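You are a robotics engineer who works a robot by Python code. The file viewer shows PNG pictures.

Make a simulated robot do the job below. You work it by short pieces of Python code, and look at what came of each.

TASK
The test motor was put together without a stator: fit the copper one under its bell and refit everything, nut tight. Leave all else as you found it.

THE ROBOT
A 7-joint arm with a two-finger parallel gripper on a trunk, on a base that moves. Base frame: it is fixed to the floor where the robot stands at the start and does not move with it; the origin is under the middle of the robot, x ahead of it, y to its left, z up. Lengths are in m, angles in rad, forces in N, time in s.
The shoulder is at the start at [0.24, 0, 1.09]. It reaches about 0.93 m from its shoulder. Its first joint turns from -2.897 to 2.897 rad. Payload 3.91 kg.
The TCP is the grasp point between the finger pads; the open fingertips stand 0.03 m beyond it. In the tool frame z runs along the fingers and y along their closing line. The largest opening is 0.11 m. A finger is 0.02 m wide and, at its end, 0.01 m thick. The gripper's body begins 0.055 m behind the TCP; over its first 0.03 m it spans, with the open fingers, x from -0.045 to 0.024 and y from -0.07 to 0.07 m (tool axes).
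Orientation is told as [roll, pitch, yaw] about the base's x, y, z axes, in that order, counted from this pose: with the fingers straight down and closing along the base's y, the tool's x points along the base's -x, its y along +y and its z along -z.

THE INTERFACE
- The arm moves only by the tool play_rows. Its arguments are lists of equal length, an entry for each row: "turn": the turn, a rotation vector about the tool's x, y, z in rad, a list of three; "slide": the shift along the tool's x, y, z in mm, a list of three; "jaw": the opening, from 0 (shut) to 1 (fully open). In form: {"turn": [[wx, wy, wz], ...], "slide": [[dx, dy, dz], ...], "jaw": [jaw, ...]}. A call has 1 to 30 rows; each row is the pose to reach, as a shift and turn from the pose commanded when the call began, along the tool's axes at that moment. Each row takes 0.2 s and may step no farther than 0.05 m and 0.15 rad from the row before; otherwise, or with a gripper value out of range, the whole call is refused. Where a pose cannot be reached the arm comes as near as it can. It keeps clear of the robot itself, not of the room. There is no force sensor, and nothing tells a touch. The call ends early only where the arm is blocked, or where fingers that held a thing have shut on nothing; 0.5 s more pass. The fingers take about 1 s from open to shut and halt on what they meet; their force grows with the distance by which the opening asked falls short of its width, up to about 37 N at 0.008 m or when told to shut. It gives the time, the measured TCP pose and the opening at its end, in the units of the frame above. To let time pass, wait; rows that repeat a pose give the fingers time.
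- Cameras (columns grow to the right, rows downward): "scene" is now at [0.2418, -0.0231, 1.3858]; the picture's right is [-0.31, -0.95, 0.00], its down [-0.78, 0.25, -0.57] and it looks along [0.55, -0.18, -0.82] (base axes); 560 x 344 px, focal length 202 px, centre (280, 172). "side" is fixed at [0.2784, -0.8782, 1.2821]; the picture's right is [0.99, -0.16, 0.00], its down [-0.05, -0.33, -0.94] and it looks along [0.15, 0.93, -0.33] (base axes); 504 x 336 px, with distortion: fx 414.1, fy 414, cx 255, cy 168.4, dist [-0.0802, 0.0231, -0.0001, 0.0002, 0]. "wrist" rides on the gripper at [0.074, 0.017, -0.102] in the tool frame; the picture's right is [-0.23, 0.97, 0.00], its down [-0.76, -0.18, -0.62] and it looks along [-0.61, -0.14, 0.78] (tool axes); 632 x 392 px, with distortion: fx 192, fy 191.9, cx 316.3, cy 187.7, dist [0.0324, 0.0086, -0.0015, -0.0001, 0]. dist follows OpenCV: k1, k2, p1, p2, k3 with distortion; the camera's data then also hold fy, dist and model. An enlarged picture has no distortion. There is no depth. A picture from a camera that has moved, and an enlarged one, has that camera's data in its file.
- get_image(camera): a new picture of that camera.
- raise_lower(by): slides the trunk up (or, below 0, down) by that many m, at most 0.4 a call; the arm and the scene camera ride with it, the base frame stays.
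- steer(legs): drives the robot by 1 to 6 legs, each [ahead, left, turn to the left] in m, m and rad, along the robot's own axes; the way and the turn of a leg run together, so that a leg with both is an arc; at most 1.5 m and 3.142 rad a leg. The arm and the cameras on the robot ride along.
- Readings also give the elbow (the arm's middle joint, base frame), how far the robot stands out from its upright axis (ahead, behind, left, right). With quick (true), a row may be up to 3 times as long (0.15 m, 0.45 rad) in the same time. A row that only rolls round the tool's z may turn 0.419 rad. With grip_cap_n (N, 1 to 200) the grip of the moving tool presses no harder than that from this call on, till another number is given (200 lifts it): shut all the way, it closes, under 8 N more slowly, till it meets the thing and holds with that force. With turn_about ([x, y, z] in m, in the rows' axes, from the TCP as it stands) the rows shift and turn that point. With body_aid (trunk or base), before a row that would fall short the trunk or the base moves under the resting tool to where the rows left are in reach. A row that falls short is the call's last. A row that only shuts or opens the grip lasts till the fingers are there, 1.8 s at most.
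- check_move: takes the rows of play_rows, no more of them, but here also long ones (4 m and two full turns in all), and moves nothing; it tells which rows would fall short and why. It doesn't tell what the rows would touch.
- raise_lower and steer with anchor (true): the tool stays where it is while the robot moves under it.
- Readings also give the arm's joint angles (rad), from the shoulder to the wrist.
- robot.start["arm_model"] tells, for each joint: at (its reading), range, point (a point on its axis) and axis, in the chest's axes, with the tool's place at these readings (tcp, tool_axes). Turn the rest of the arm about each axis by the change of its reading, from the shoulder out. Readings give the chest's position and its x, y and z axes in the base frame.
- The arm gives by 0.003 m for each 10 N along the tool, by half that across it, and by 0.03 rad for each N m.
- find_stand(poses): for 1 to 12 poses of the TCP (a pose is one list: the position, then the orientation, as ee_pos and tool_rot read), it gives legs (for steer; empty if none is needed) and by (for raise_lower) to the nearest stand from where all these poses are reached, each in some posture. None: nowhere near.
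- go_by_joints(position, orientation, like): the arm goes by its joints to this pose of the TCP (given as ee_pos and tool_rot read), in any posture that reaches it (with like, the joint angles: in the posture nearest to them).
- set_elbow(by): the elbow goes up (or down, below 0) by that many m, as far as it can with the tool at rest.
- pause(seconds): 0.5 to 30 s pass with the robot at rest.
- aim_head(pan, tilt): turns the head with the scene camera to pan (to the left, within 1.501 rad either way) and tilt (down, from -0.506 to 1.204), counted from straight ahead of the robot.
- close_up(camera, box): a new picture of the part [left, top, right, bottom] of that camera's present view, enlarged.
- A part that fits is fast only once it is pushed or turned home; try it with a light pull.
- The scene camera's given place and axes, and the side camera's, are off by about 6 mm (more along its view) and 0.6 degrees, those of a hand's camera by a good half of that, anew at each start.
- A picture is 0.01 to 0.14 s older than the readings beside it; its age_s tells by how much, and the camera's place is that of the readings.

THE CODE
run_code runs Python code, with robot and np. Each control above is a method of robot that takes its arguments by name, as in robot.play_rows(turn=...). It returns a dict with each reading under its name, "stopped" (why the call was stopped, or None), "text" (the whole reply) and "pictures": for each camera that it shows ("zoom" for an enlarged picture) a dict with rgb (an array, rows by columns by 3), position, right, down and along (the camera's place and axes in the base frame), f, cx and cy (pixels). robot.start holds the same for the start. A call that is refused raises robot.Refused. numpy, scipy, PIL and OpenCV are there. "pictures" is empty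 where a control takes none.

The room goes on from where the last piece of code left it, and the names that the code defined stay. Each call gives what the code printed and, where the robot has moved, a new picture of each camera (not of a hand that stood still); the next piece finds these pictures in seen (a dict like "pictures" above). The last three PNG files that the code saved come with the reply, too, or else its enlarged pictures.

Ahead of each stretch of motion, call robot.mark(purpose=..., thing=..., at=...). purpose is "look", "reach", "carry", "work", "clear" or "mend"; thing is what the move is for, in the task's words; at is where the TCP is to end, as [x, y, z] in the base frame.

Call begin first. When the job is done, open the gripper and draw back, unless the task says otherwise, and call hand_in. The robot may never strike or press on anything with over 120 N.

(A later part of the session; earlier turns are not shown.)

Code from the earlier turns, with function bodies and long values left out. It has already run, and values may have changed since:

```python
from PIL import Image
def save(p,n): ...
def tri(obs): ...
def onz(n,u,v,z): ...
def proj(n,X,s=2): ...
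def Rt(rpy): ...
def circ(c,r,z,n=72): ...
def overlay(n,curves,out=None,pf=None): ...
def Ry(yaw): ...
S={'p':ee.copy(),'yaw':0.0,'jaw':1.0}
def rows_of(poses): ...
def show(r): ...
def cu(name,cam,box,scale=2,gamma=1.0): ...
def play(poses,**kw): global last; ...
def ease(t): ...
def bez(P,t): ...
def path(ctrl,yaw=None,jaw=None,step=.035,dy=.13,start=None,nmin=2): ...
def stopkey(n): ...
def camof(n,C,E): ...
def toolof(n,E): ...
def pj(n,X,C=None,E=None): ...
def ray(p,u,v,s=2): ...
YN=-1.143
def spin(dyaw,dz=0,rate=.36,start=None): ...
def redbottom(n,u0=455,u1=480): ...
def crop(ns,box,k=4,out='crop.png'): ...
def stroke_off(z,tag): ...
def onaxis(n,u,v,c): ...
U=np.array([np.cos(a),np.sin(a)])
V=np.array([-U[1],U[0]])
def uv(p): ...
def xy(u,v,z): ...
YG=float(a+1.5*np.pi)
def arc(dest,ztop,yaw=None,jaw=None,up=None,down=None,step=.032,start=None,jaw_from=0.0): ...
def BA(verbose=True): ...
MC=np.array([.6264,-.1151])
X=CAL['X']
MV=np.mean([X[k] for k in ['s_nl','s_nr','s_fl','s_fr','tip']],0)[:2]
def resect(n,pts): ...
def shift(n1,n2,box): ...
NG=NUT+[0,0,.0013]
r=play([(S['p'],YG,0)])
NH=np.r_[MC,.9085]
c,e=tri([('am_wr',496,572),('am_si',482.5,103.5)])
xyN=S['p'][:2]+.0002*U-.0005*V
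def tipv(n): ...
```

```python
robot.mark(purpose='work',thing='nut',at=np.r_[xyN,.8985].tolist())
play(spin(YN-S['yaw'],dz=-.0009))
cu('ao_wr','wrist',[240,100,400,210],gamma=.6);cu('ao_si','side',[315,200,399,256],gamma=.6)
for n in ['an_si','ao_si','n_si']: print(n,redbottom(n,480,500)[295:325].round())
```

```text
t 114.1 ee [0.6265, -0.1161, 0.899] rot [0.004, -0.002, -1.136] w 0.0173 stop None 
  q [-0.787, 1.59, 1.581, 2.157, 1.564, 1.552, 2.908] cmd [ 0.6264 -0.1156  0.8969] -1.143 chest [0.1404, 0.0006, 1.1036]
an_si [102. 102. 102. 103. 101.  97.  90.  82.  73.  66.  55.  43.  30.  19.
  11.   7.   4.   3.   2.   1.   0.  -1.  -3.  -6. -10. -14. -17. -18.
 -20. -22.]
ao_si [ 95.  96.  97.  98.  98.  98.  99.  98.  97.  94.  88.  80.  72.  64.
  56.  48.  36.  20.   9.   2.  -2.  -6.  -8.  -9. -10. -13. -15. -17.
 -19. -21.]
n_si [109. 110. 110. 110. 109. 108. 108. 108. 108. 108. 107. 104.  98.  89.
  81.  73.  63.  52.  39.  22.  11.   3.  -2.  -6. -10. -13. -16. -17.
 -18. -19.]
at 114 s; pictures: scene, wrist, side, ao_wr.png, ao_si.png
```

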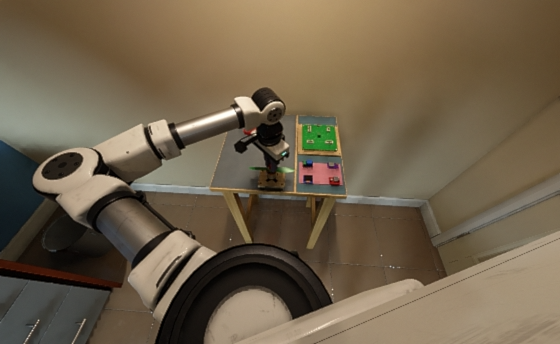

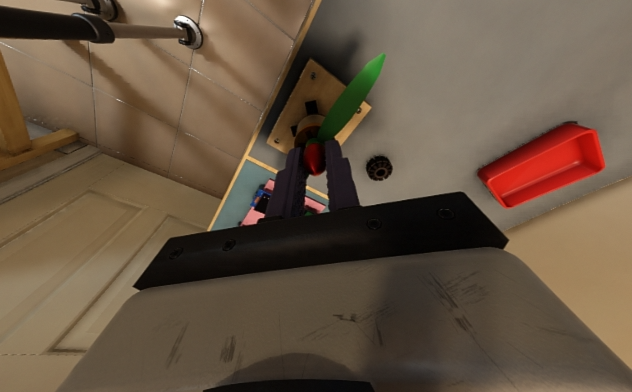

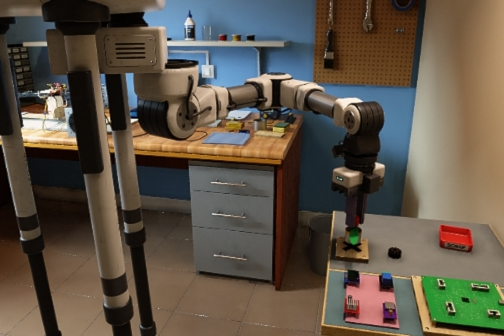

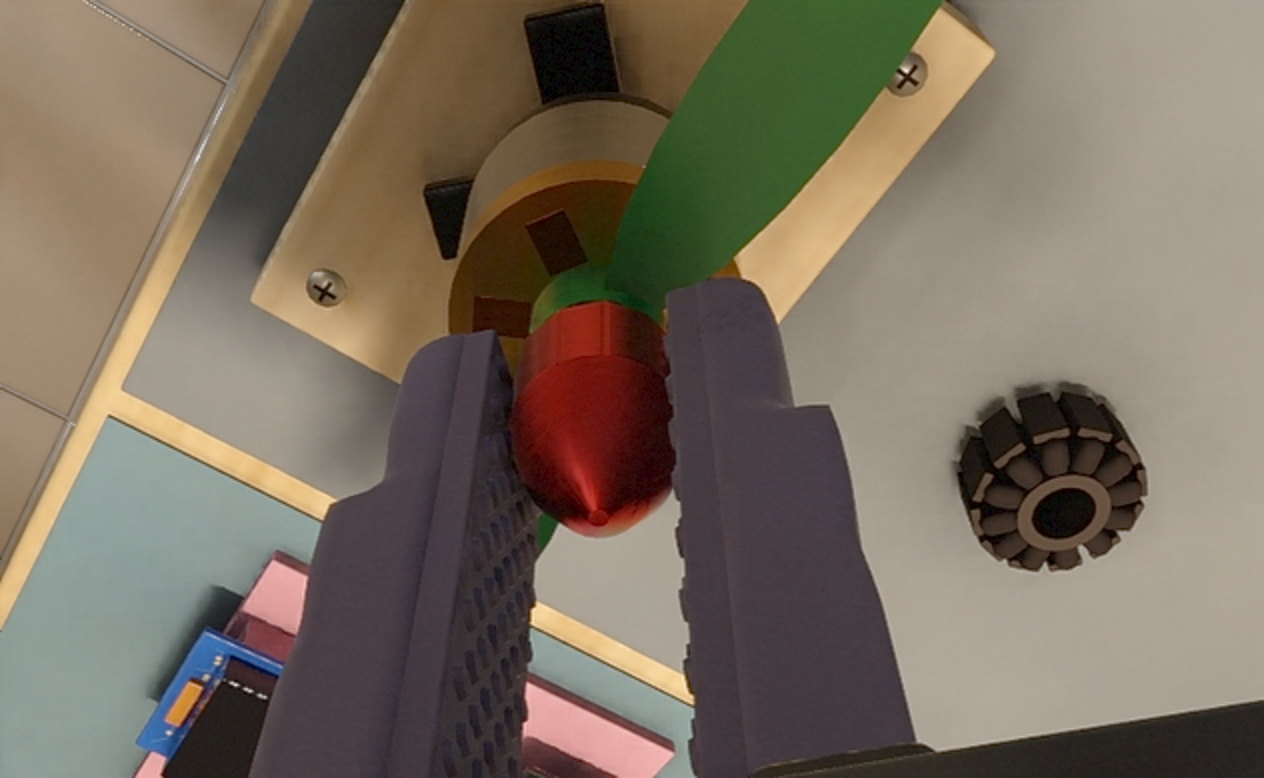

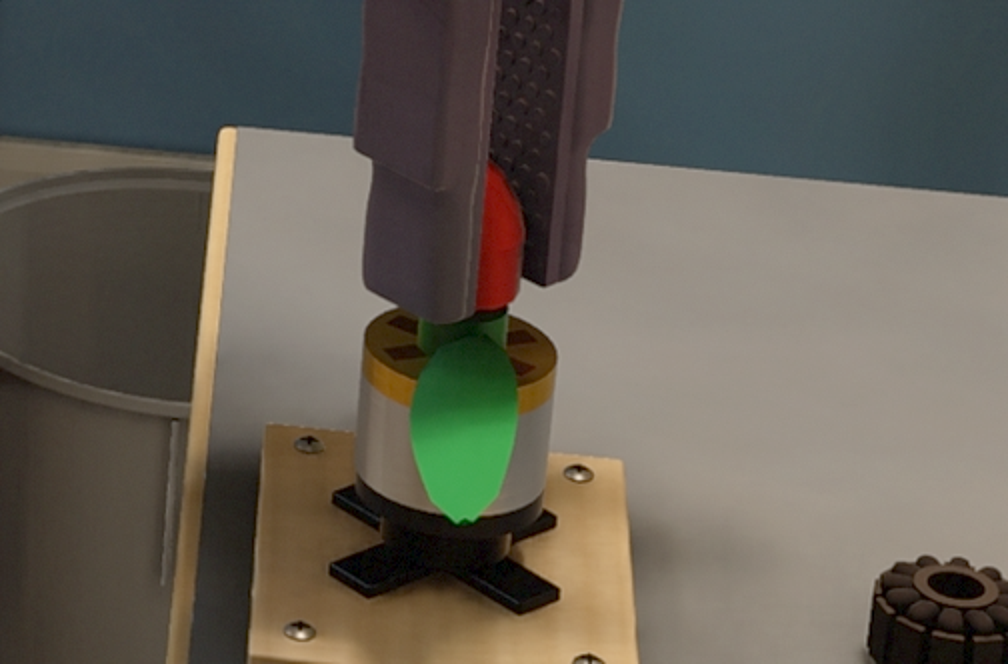

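```python
def regrip_on(z,tag,y1=4.6):
    g2=np.r_[xyN+[.0001,.0002],z]
    robot.mark(purpose='reach',thing='nut',at=g2.tolist())
    y=S['yaw']
    ps=[(S['p'],y,.28)]
    sp=spin(y1-y,rate=.41,start=ps[-1])
    ps+=[(S['p']+(g2-S['p'])*min(1,(i+1)/3),yy,j) for i,(p,yy,j) in enumerate(sp)]
    ps+=[(g2,y1,0)]
    r=play(ps)
    cu(tag+'0_wr','wrist',[240,100,400,210],gamma=.6);cu(tag+'0_si','side',[315,200,399,256],gamma=.6)
    h=(170.3-tipv(tag+'0_si'))/5.1;print('nut above home mm',h)
    return h
for k,tag in enumerate(['ap','aq','ar']):
    exp=4.06-.914*(k+1)
    h=regrip_on(.8968+exp/1000,tag)
    assert abs(h-exp)<.35
    robot.mark(purpose='work',thing='nut',at=(S['p']+[0,0,-.001]).tolist())
    play(spin(YN-S['yaw'],dz=-.0012))
cu('ar_wr','wrist',[240,100,400,210],gamma=.6);cu('ar_si','side',[315,200,399,256],gamma=.6)
for n in ['i_si','ar_si']: print(n,redbottom(n,480,500)[310:335].round())
```

```text
t 119.2 ee [0.6265, -0.1141, 0.9009] rot [0.001, 0.002, -1.681] w 0.0175 stop None 
  q [-0.787, 1.623, 1.593, 2.157, 1.539, 1.524, -2.829] cmd [ 0.6265 -0.1154  0.8999] 4.6 chest [0.1399, -0.0003, 1.1028]
nut above home mm 3.03921568627451
t 123.2 ee [0.6253, -0.1155, 0.899] rot [-0.002, -0.003, -1.147] w 0.0174 stop None 
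  q [-0.789, 1.583, 1.587, 2.155, 1.567, 1.548, 2.922] cmd [ 0.6265 -0.1154  0.8987] -1.143 chest [0.1402, -0.0003, 1.1083]
t 128.3 ee [0.6253, -0.1157, 0.899] rot [0.0, -0.002, -1.682] w 0.0177 stop None 
  q [-0.789, 1.581, 1.607, 2.155, 1.581, 1.531, -2.826] cmd [ 0.6265 -0.1154  0.899 ] 4.6 chest [0.1403, 0.0007, 1.1151]
nut above home mm 2.1372549019607856
t 132.3 ee [0.6278, -0.1157, 0.8967] rot [-0.001, 0.001, -1.15] w 0.0177 stop None 
  q [-0.785, 1.623, 1.607, 2.154, 1.545, 1.511, 2.923] cmd [ 0.6265 -0.1154  0.8978] -1.143 chest [0.1396, 0.0005, 1.1055]
t 137.4 ee [0.6275, -0.1158, 0.8965] rot [0.003, 0.0, -1.68] w 0.0176 stop None 
  q [-0.778, 1.737, 1.669, 2.157, 1.487, 1.398, -2.824] cmd [ 0.6265 -0.1154  0.8981] 4.6 chest [0.1398, 0.0004, 1.1056]
nut above home mm 1.362745098039219
t 141.4 ee [0.6253, -0.1154, 0.8979] rot [-0.001, -0.004, -1.145] w 0.0176 stop None 
  q [-0.787, 1.628, 1.616, 2.157, 1.548, 1.499, 2.92] cmd [ 0.6265 -0.1154  0.8969] -1.143 chest [0.1405, 0.0003, 1.1072]
i_si [ 98.  98.  99.  99.  99.  99.  98.  98.  97.  93.  85.  74.  59.  44.
  28.  13.  -0. -10. -14. -16. -17. -16. -16. -15. -16.]
ar_si [101. 101. 101. 101. 101. 100.  99.  96.  90.  81.  67.  51.  35.  18.
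   2.  -9. -16. -20. -20. -21. -21. -21. -20. -20. -19.]
at 141 s; pictures: scene, wrist, side, ar0_si.png, ar_wr.png, ar_si.png
```

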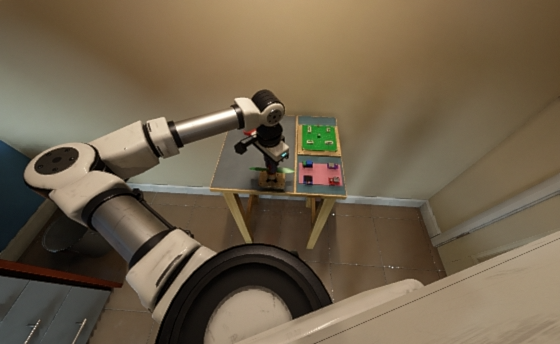

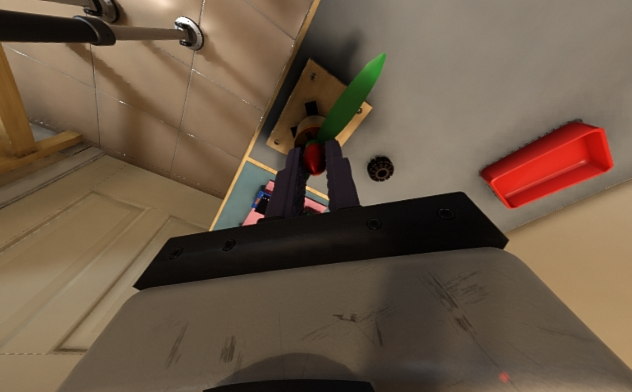

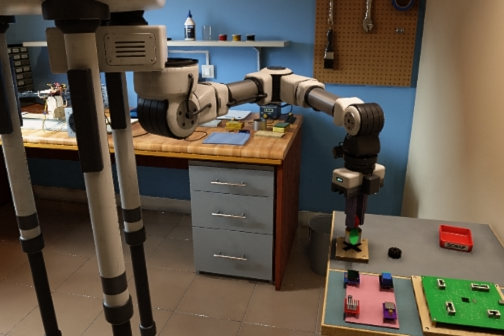

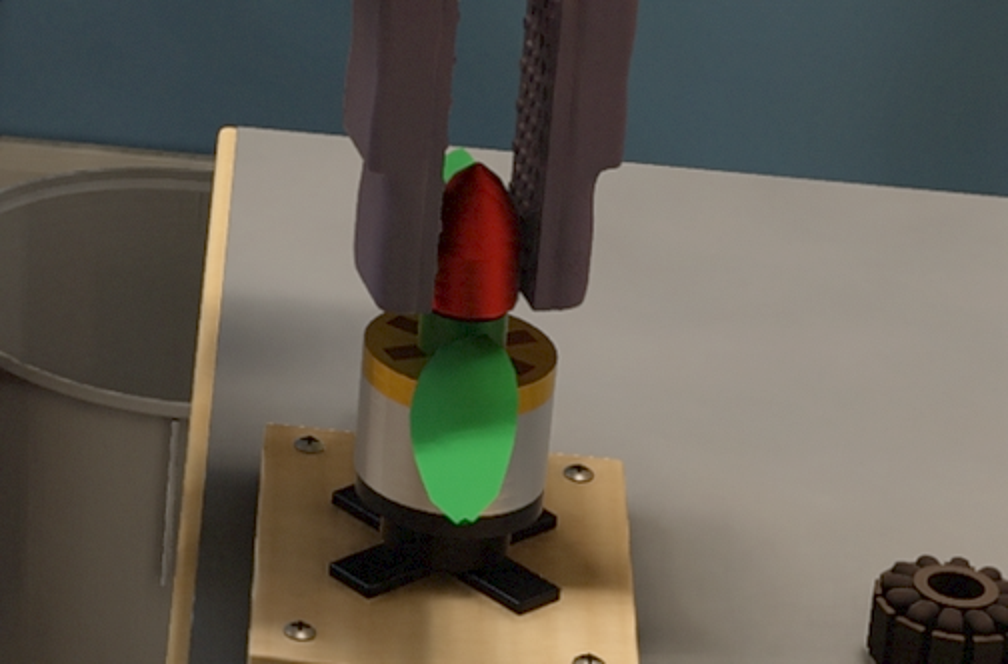

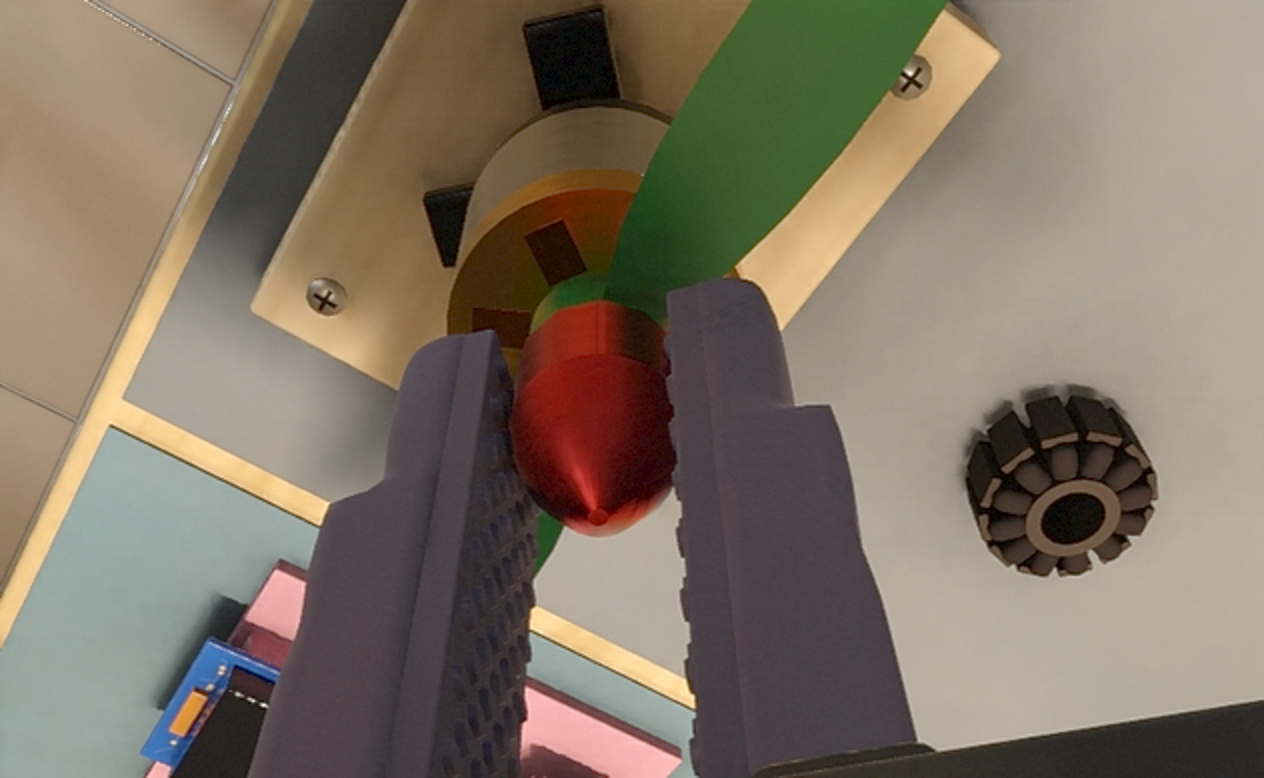

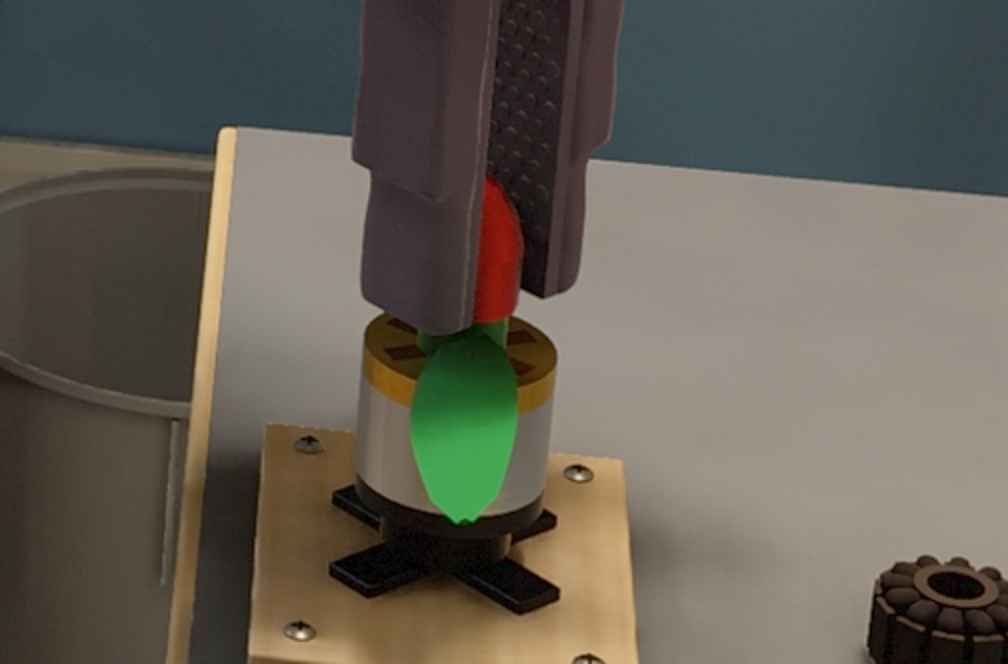

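```python
try: regrip_on(.8973,'as',y1=YN+np.radians(210))
except Exception as ex: print(ex)
robot.mark(purpose='work',thing='nut',at=(S['p']+[0,0,-.0004]).tolist())
play(spin(-2.38,dz=-.0006,rate=.3))
cu('as_wr','wrist',[240,100,400,210],gamma=.6);cu('as_si','side',[315,200,399,256],gamma=.6)
crop(['as0_wr','as_wr'],[(500,260,700,420)]*2,3)
print(tipv('as_si'))
```

```text
t 145.1 ee [0.6255, -0.1154, 0.8979] rot [-0.001, -0.003, 2.524] w 0.0178 stop None 
  q [-0.78, 1.679, 1.635, 2.154, 1.515, 1.459, -0.747] cmd [ 0.6265 -0.1154  0.8973] 2.522 chest [0.1406, 0.0003, 1.1041]
nut above home mm 11.823529411764708
t 147.5 ee [0.6251, -0.1167, 0.8965] rot [0.002, 0.0, 0.14] w 0.0175 stop None 
  q [-0.784, 1.644, 1.623, 2.157, 1.539, 1.491, 1.632] cmd [ 0.6265 -0.1154  0.8967] 0.142 chest [0.1399, 0.0004, 1.1065]
code52:8: RuntimeWarning: divide by zero encountered in scalar divide
  return 90+i-(d[i]-35)/(d[i]-d[i-1])
inf
at 147 s; pictures: scene, wrist, side, as_wr.png, as_si.png, crop.png
```

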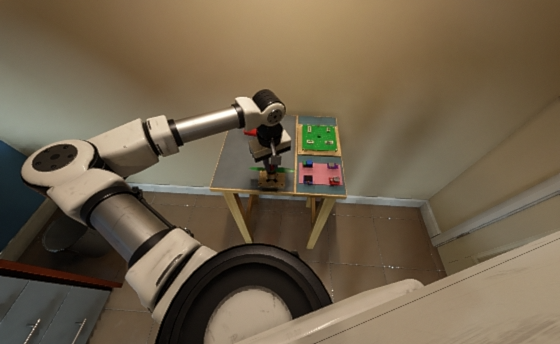

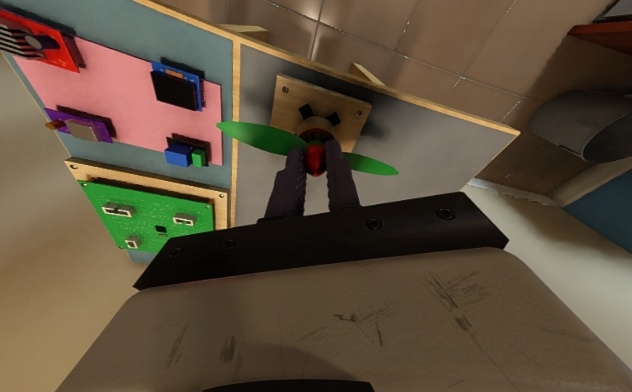

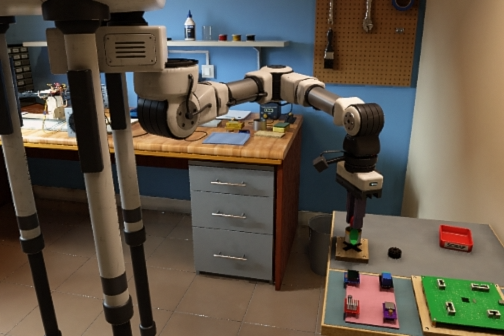

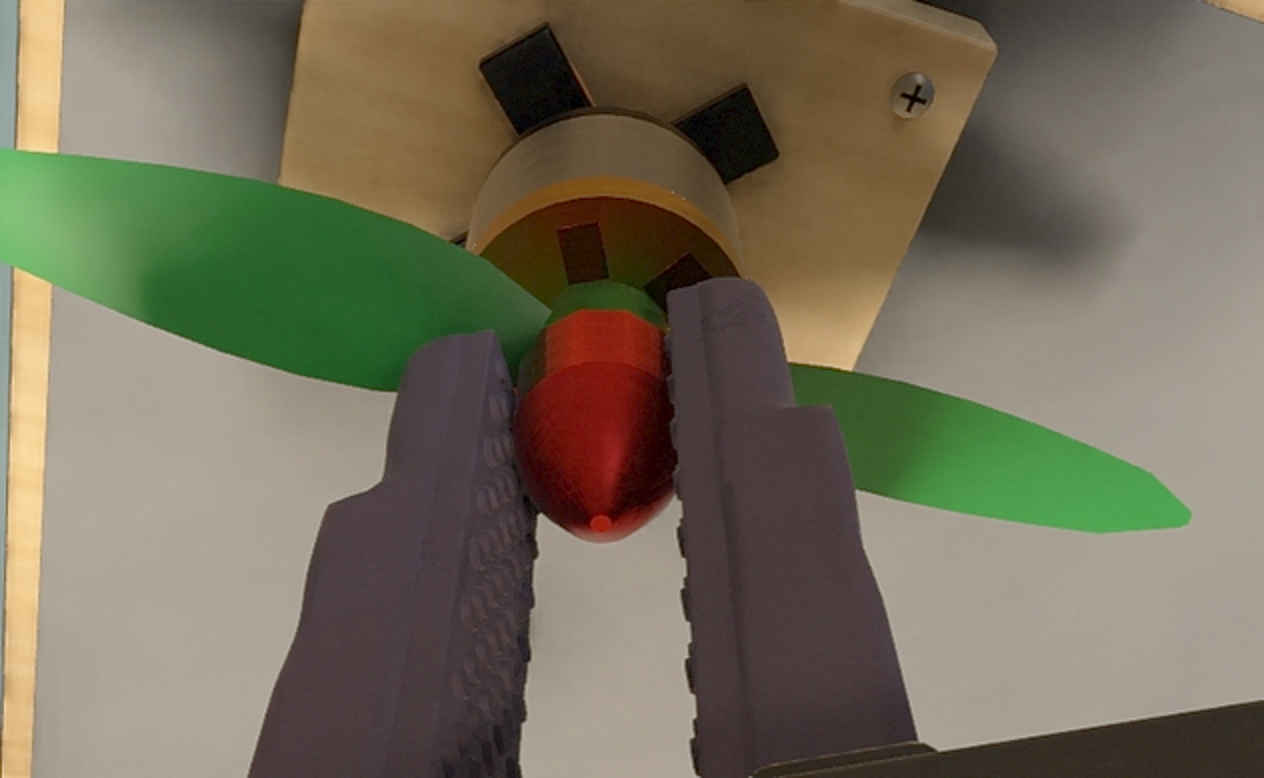

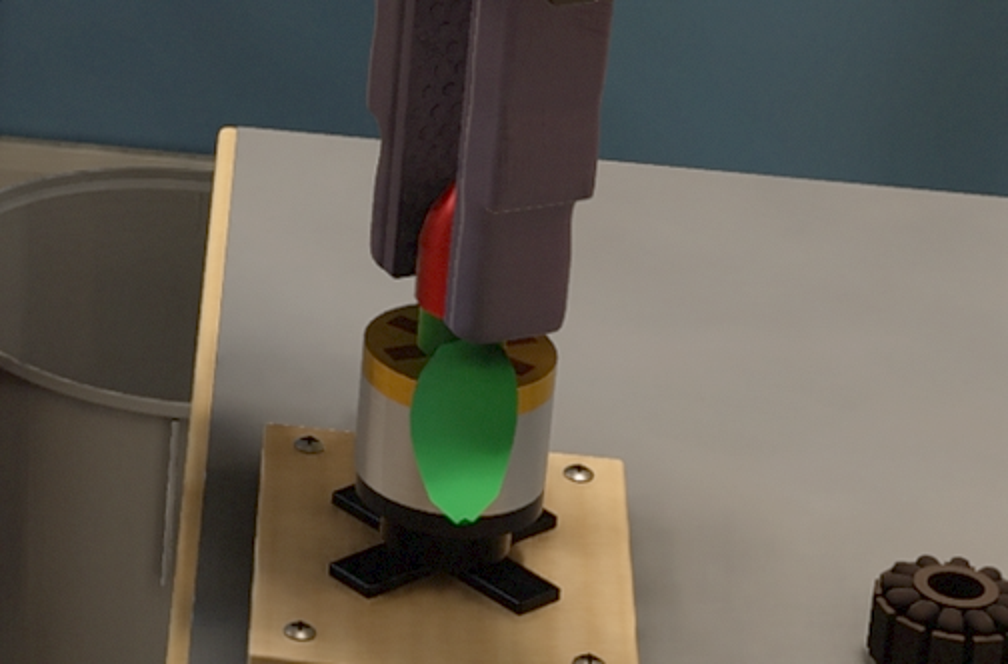

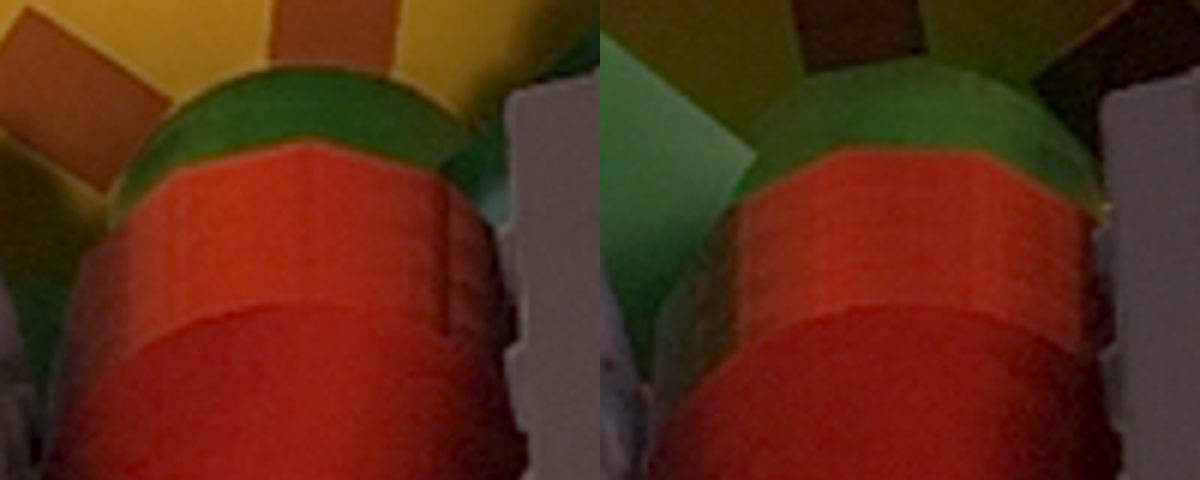

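```python
robot.mark(purpose='work',thing='nut',at=S['p'].tolist())
play(spin(-.36,rate=.15))
cu('at_wr','wrist',[240,100,400,210],gamma=.6);cu('at_si','side',[315,200,399,256],gamma=.6)
crop(['as_wr','at_wr'],[(500,260,700,420)]*2,3)
```

```text
t 148.7 ee [0.6257, -0.1158, 0.8971] rot [0.002, 0.0, -0.21] w 0.0179 stop None 
  q [-0.785, 1.641, 1.613, 2.154, 1.536, 1.499, 1.984] cmd [ 0.6265 -0.1154  0.8967] -0.218 chest [0.1399, 0.0007, 1.1026]
at 149 s; pictures: scene, wrist, side, at_wr.png, at_si.png, crop.png
```

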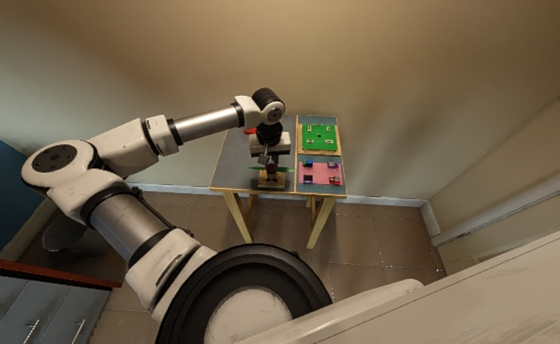

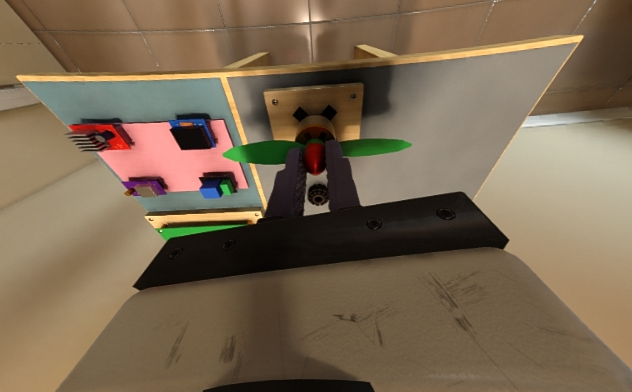

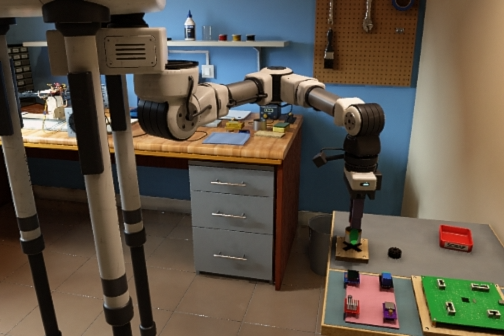

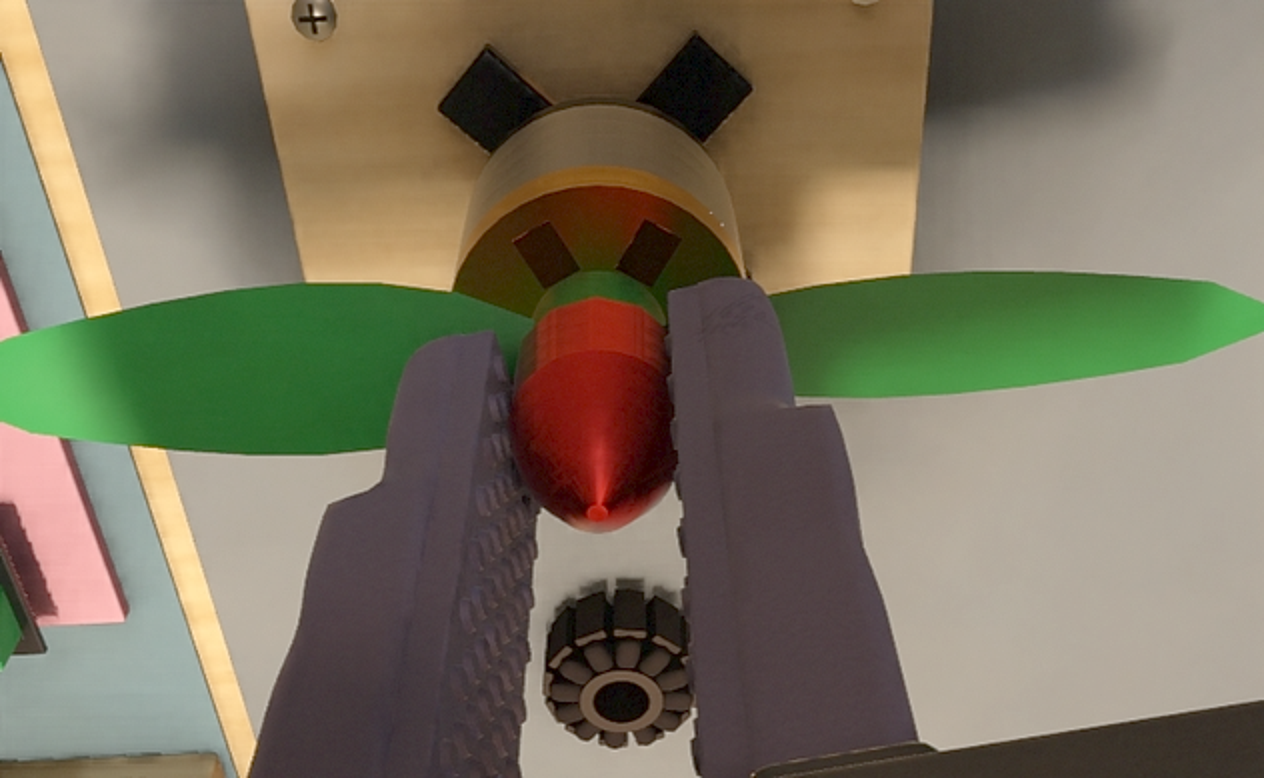

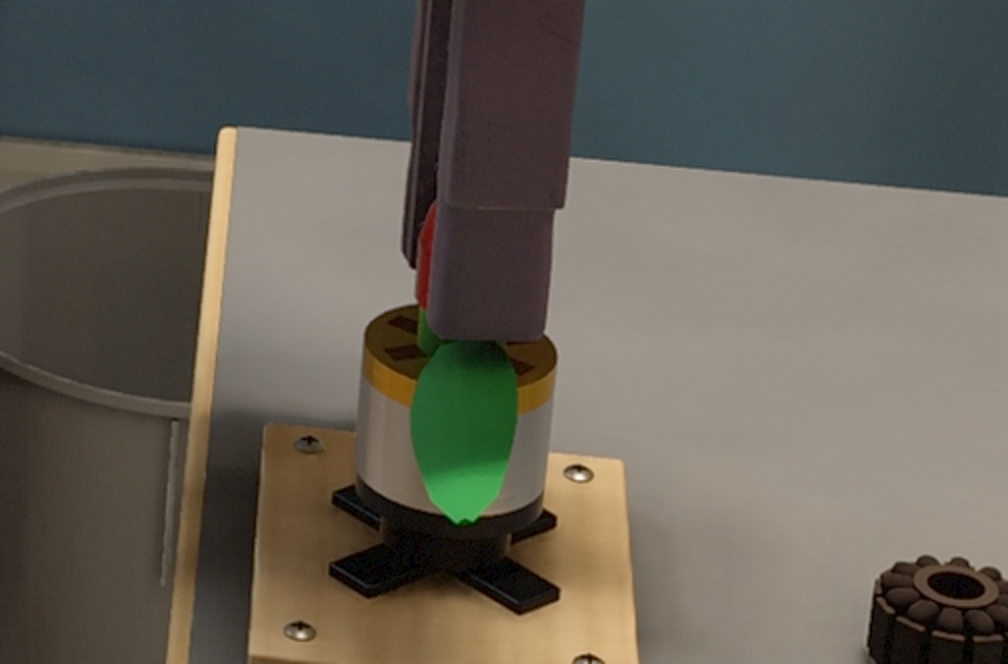

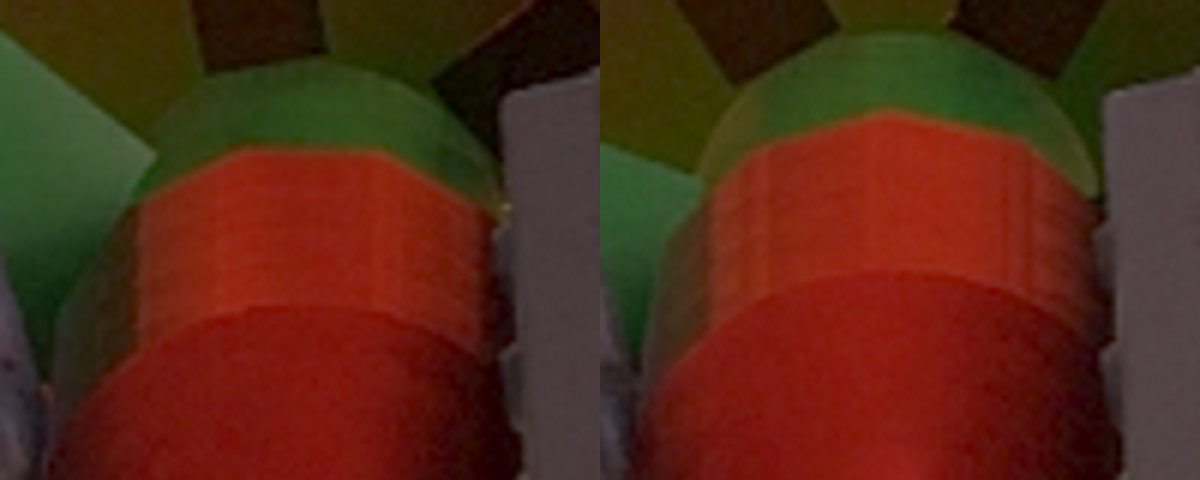

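```python
def vang(n,tip,vs):
    c=onz(n,*tip,X['tip'][2])
    out=[]
    for v in vs:
        d=onz(n,*v,.8662)-c;out.append((round(np.degrees(np.arctan2(d[1],d[0]))%360,1),round(1000*np.linalg.norm(d[:2]),1)))
    return out
print('orig',vang('i_wr',(597,507),[(558,304),(604,293),(648,308)]))
print('as',vang('as_wr',(600.5,523.5),[(580.5,309.5),(628,310.3)]))
print('at',vang('at_wr',(597.5,512),[(551,310),(596,297),(642,307.5)]))
```

```text
orig [(np.float64(129.7), np.float64(9.5)), (np.float64(98.7), np.float64(9.7)), (np.float64(68.2), np.float64(9.5))]
as [(np.float64(187.8), np.float64(9.8)), (np.float64(157.7), np.float64(9.9))]
at [(np.float64(187.2), np.float64(9.6)), (np.float64(156.6), np.float64(9.6)), (np.float64(125.9), np.float64(9.6))]
at 149 s; pictures: none, as the robot has not moved
```

```python
robot.mark(purpose='work',thing='nut',at=(S['p']+[0,0,.003]).tolist())
play(path([S['p']+[0,0,.003]]))
cu('au_si','side',[315,200,399,256],gamma=.6)
sh=shift('at_si','au_si',(400,190,580,345));print('hand shift px under pull',sh)
assert abs(sh[1])<4
END=np.array([.57,-.16,1.03])
robot.mark(purpose='clear',thing='nut',at=END.tolist())
ps=[(S['p'],S['yaw'],.45)]
ps+=path([S['p']+[0,0,.06],S['p']+[0,0,.11],END],jaw=1,start=ps[-1],step=.03)
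play(ps)
cu('av_si','side',[315,190,399,246],gamma=.5)
print('nut vs original px',shift('h2_si','av_si',(440,300,505,450)),'bell',shift('h2_si','av_si',(365,455,555,635)))
cu('aw_si','side',[320,195,504,336]);cu('aw_sc','scene',[205,105,355,205]);
print('black',shift('b_si','aw_si',(400,230,480,300)),'tray',shift('b_si','aw_si',(640,135,810,275)))
```

```text
t 149.2 ee [0.6257, -0.1158, 0.8971] rot [0.002, -0.001, -0.213] w 0.0176 stop None 
  q [-0.784, 1.642, 1.611, 2.155, 1.536, 1.499, 1.986] cmd [ 0.6265 -0.1154  0.8997] -0.218 chest [0.1403, 0.0009, 1.1024]
hand shift px under pull (-0.11, -0.12, 0.998)
t 152.2 ee [0.5698, -0.1597, 1.0307] rot [0.003, -0.003, -0.221] w 0.1077 stop None 
  q [-0.702, 1.829, 1.307, 2.201, 1.211, 1.628, 1.819] cmd [ 0.57 -0.16  1.03] -0.218 chest [0.1398, 0.0007, 1.1026]
nut vs original px (0.03, 0.27, 0.831) bell (-1.21, -0.58, 0.782)
black (-0.02, -0.04, 0.999) tray (-0.01, -0.0, 0.997)
at 152 s; pictures: scene, wrist, side, av_si.png, aw_si.png, aw_sc.png
```

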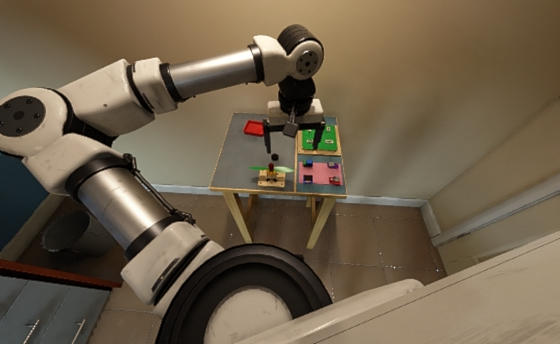

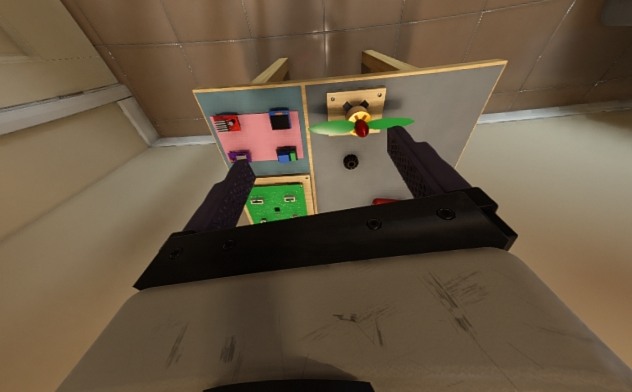

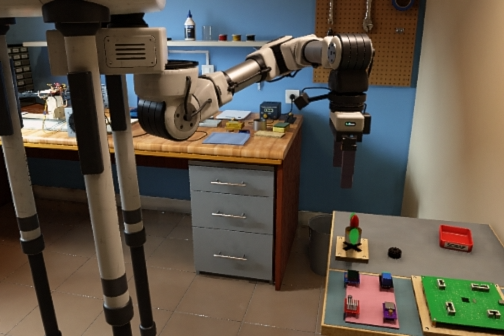

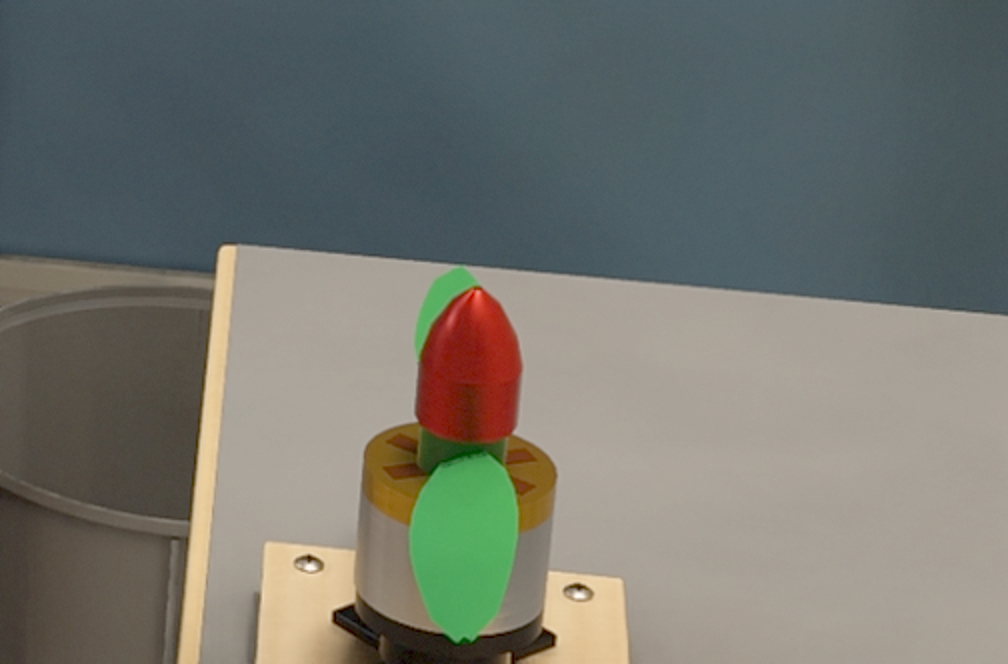

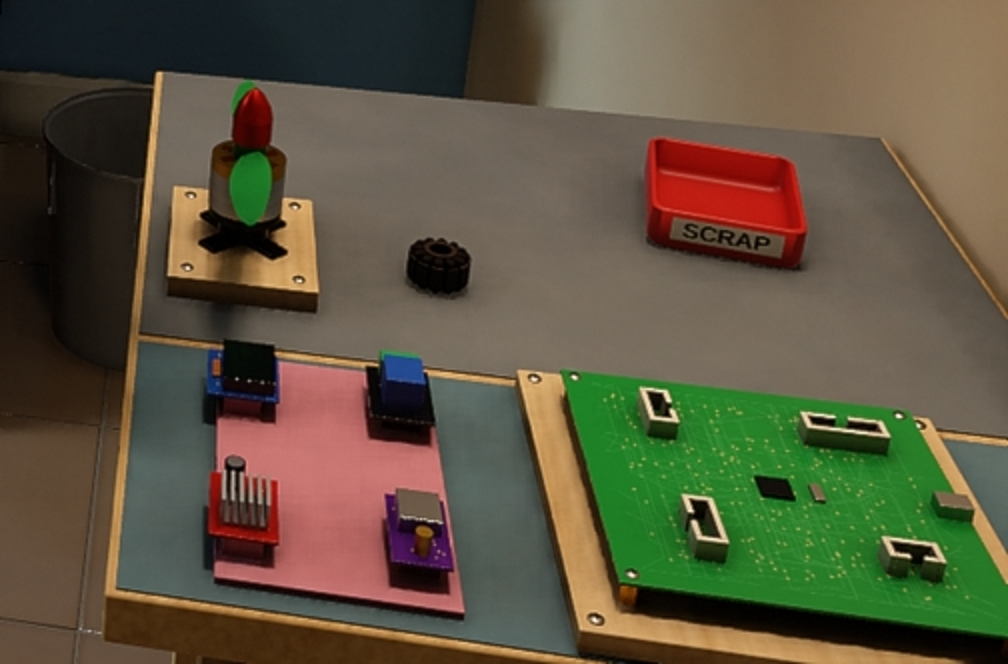

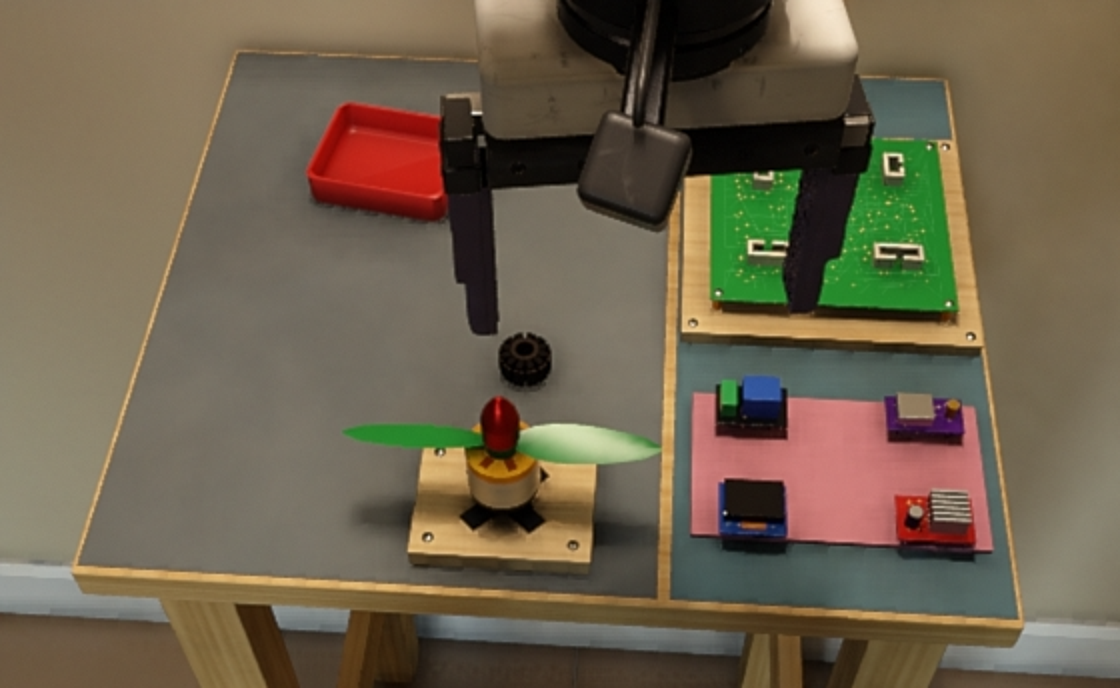

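Request:
hand_in()

```text
Handed in.
```

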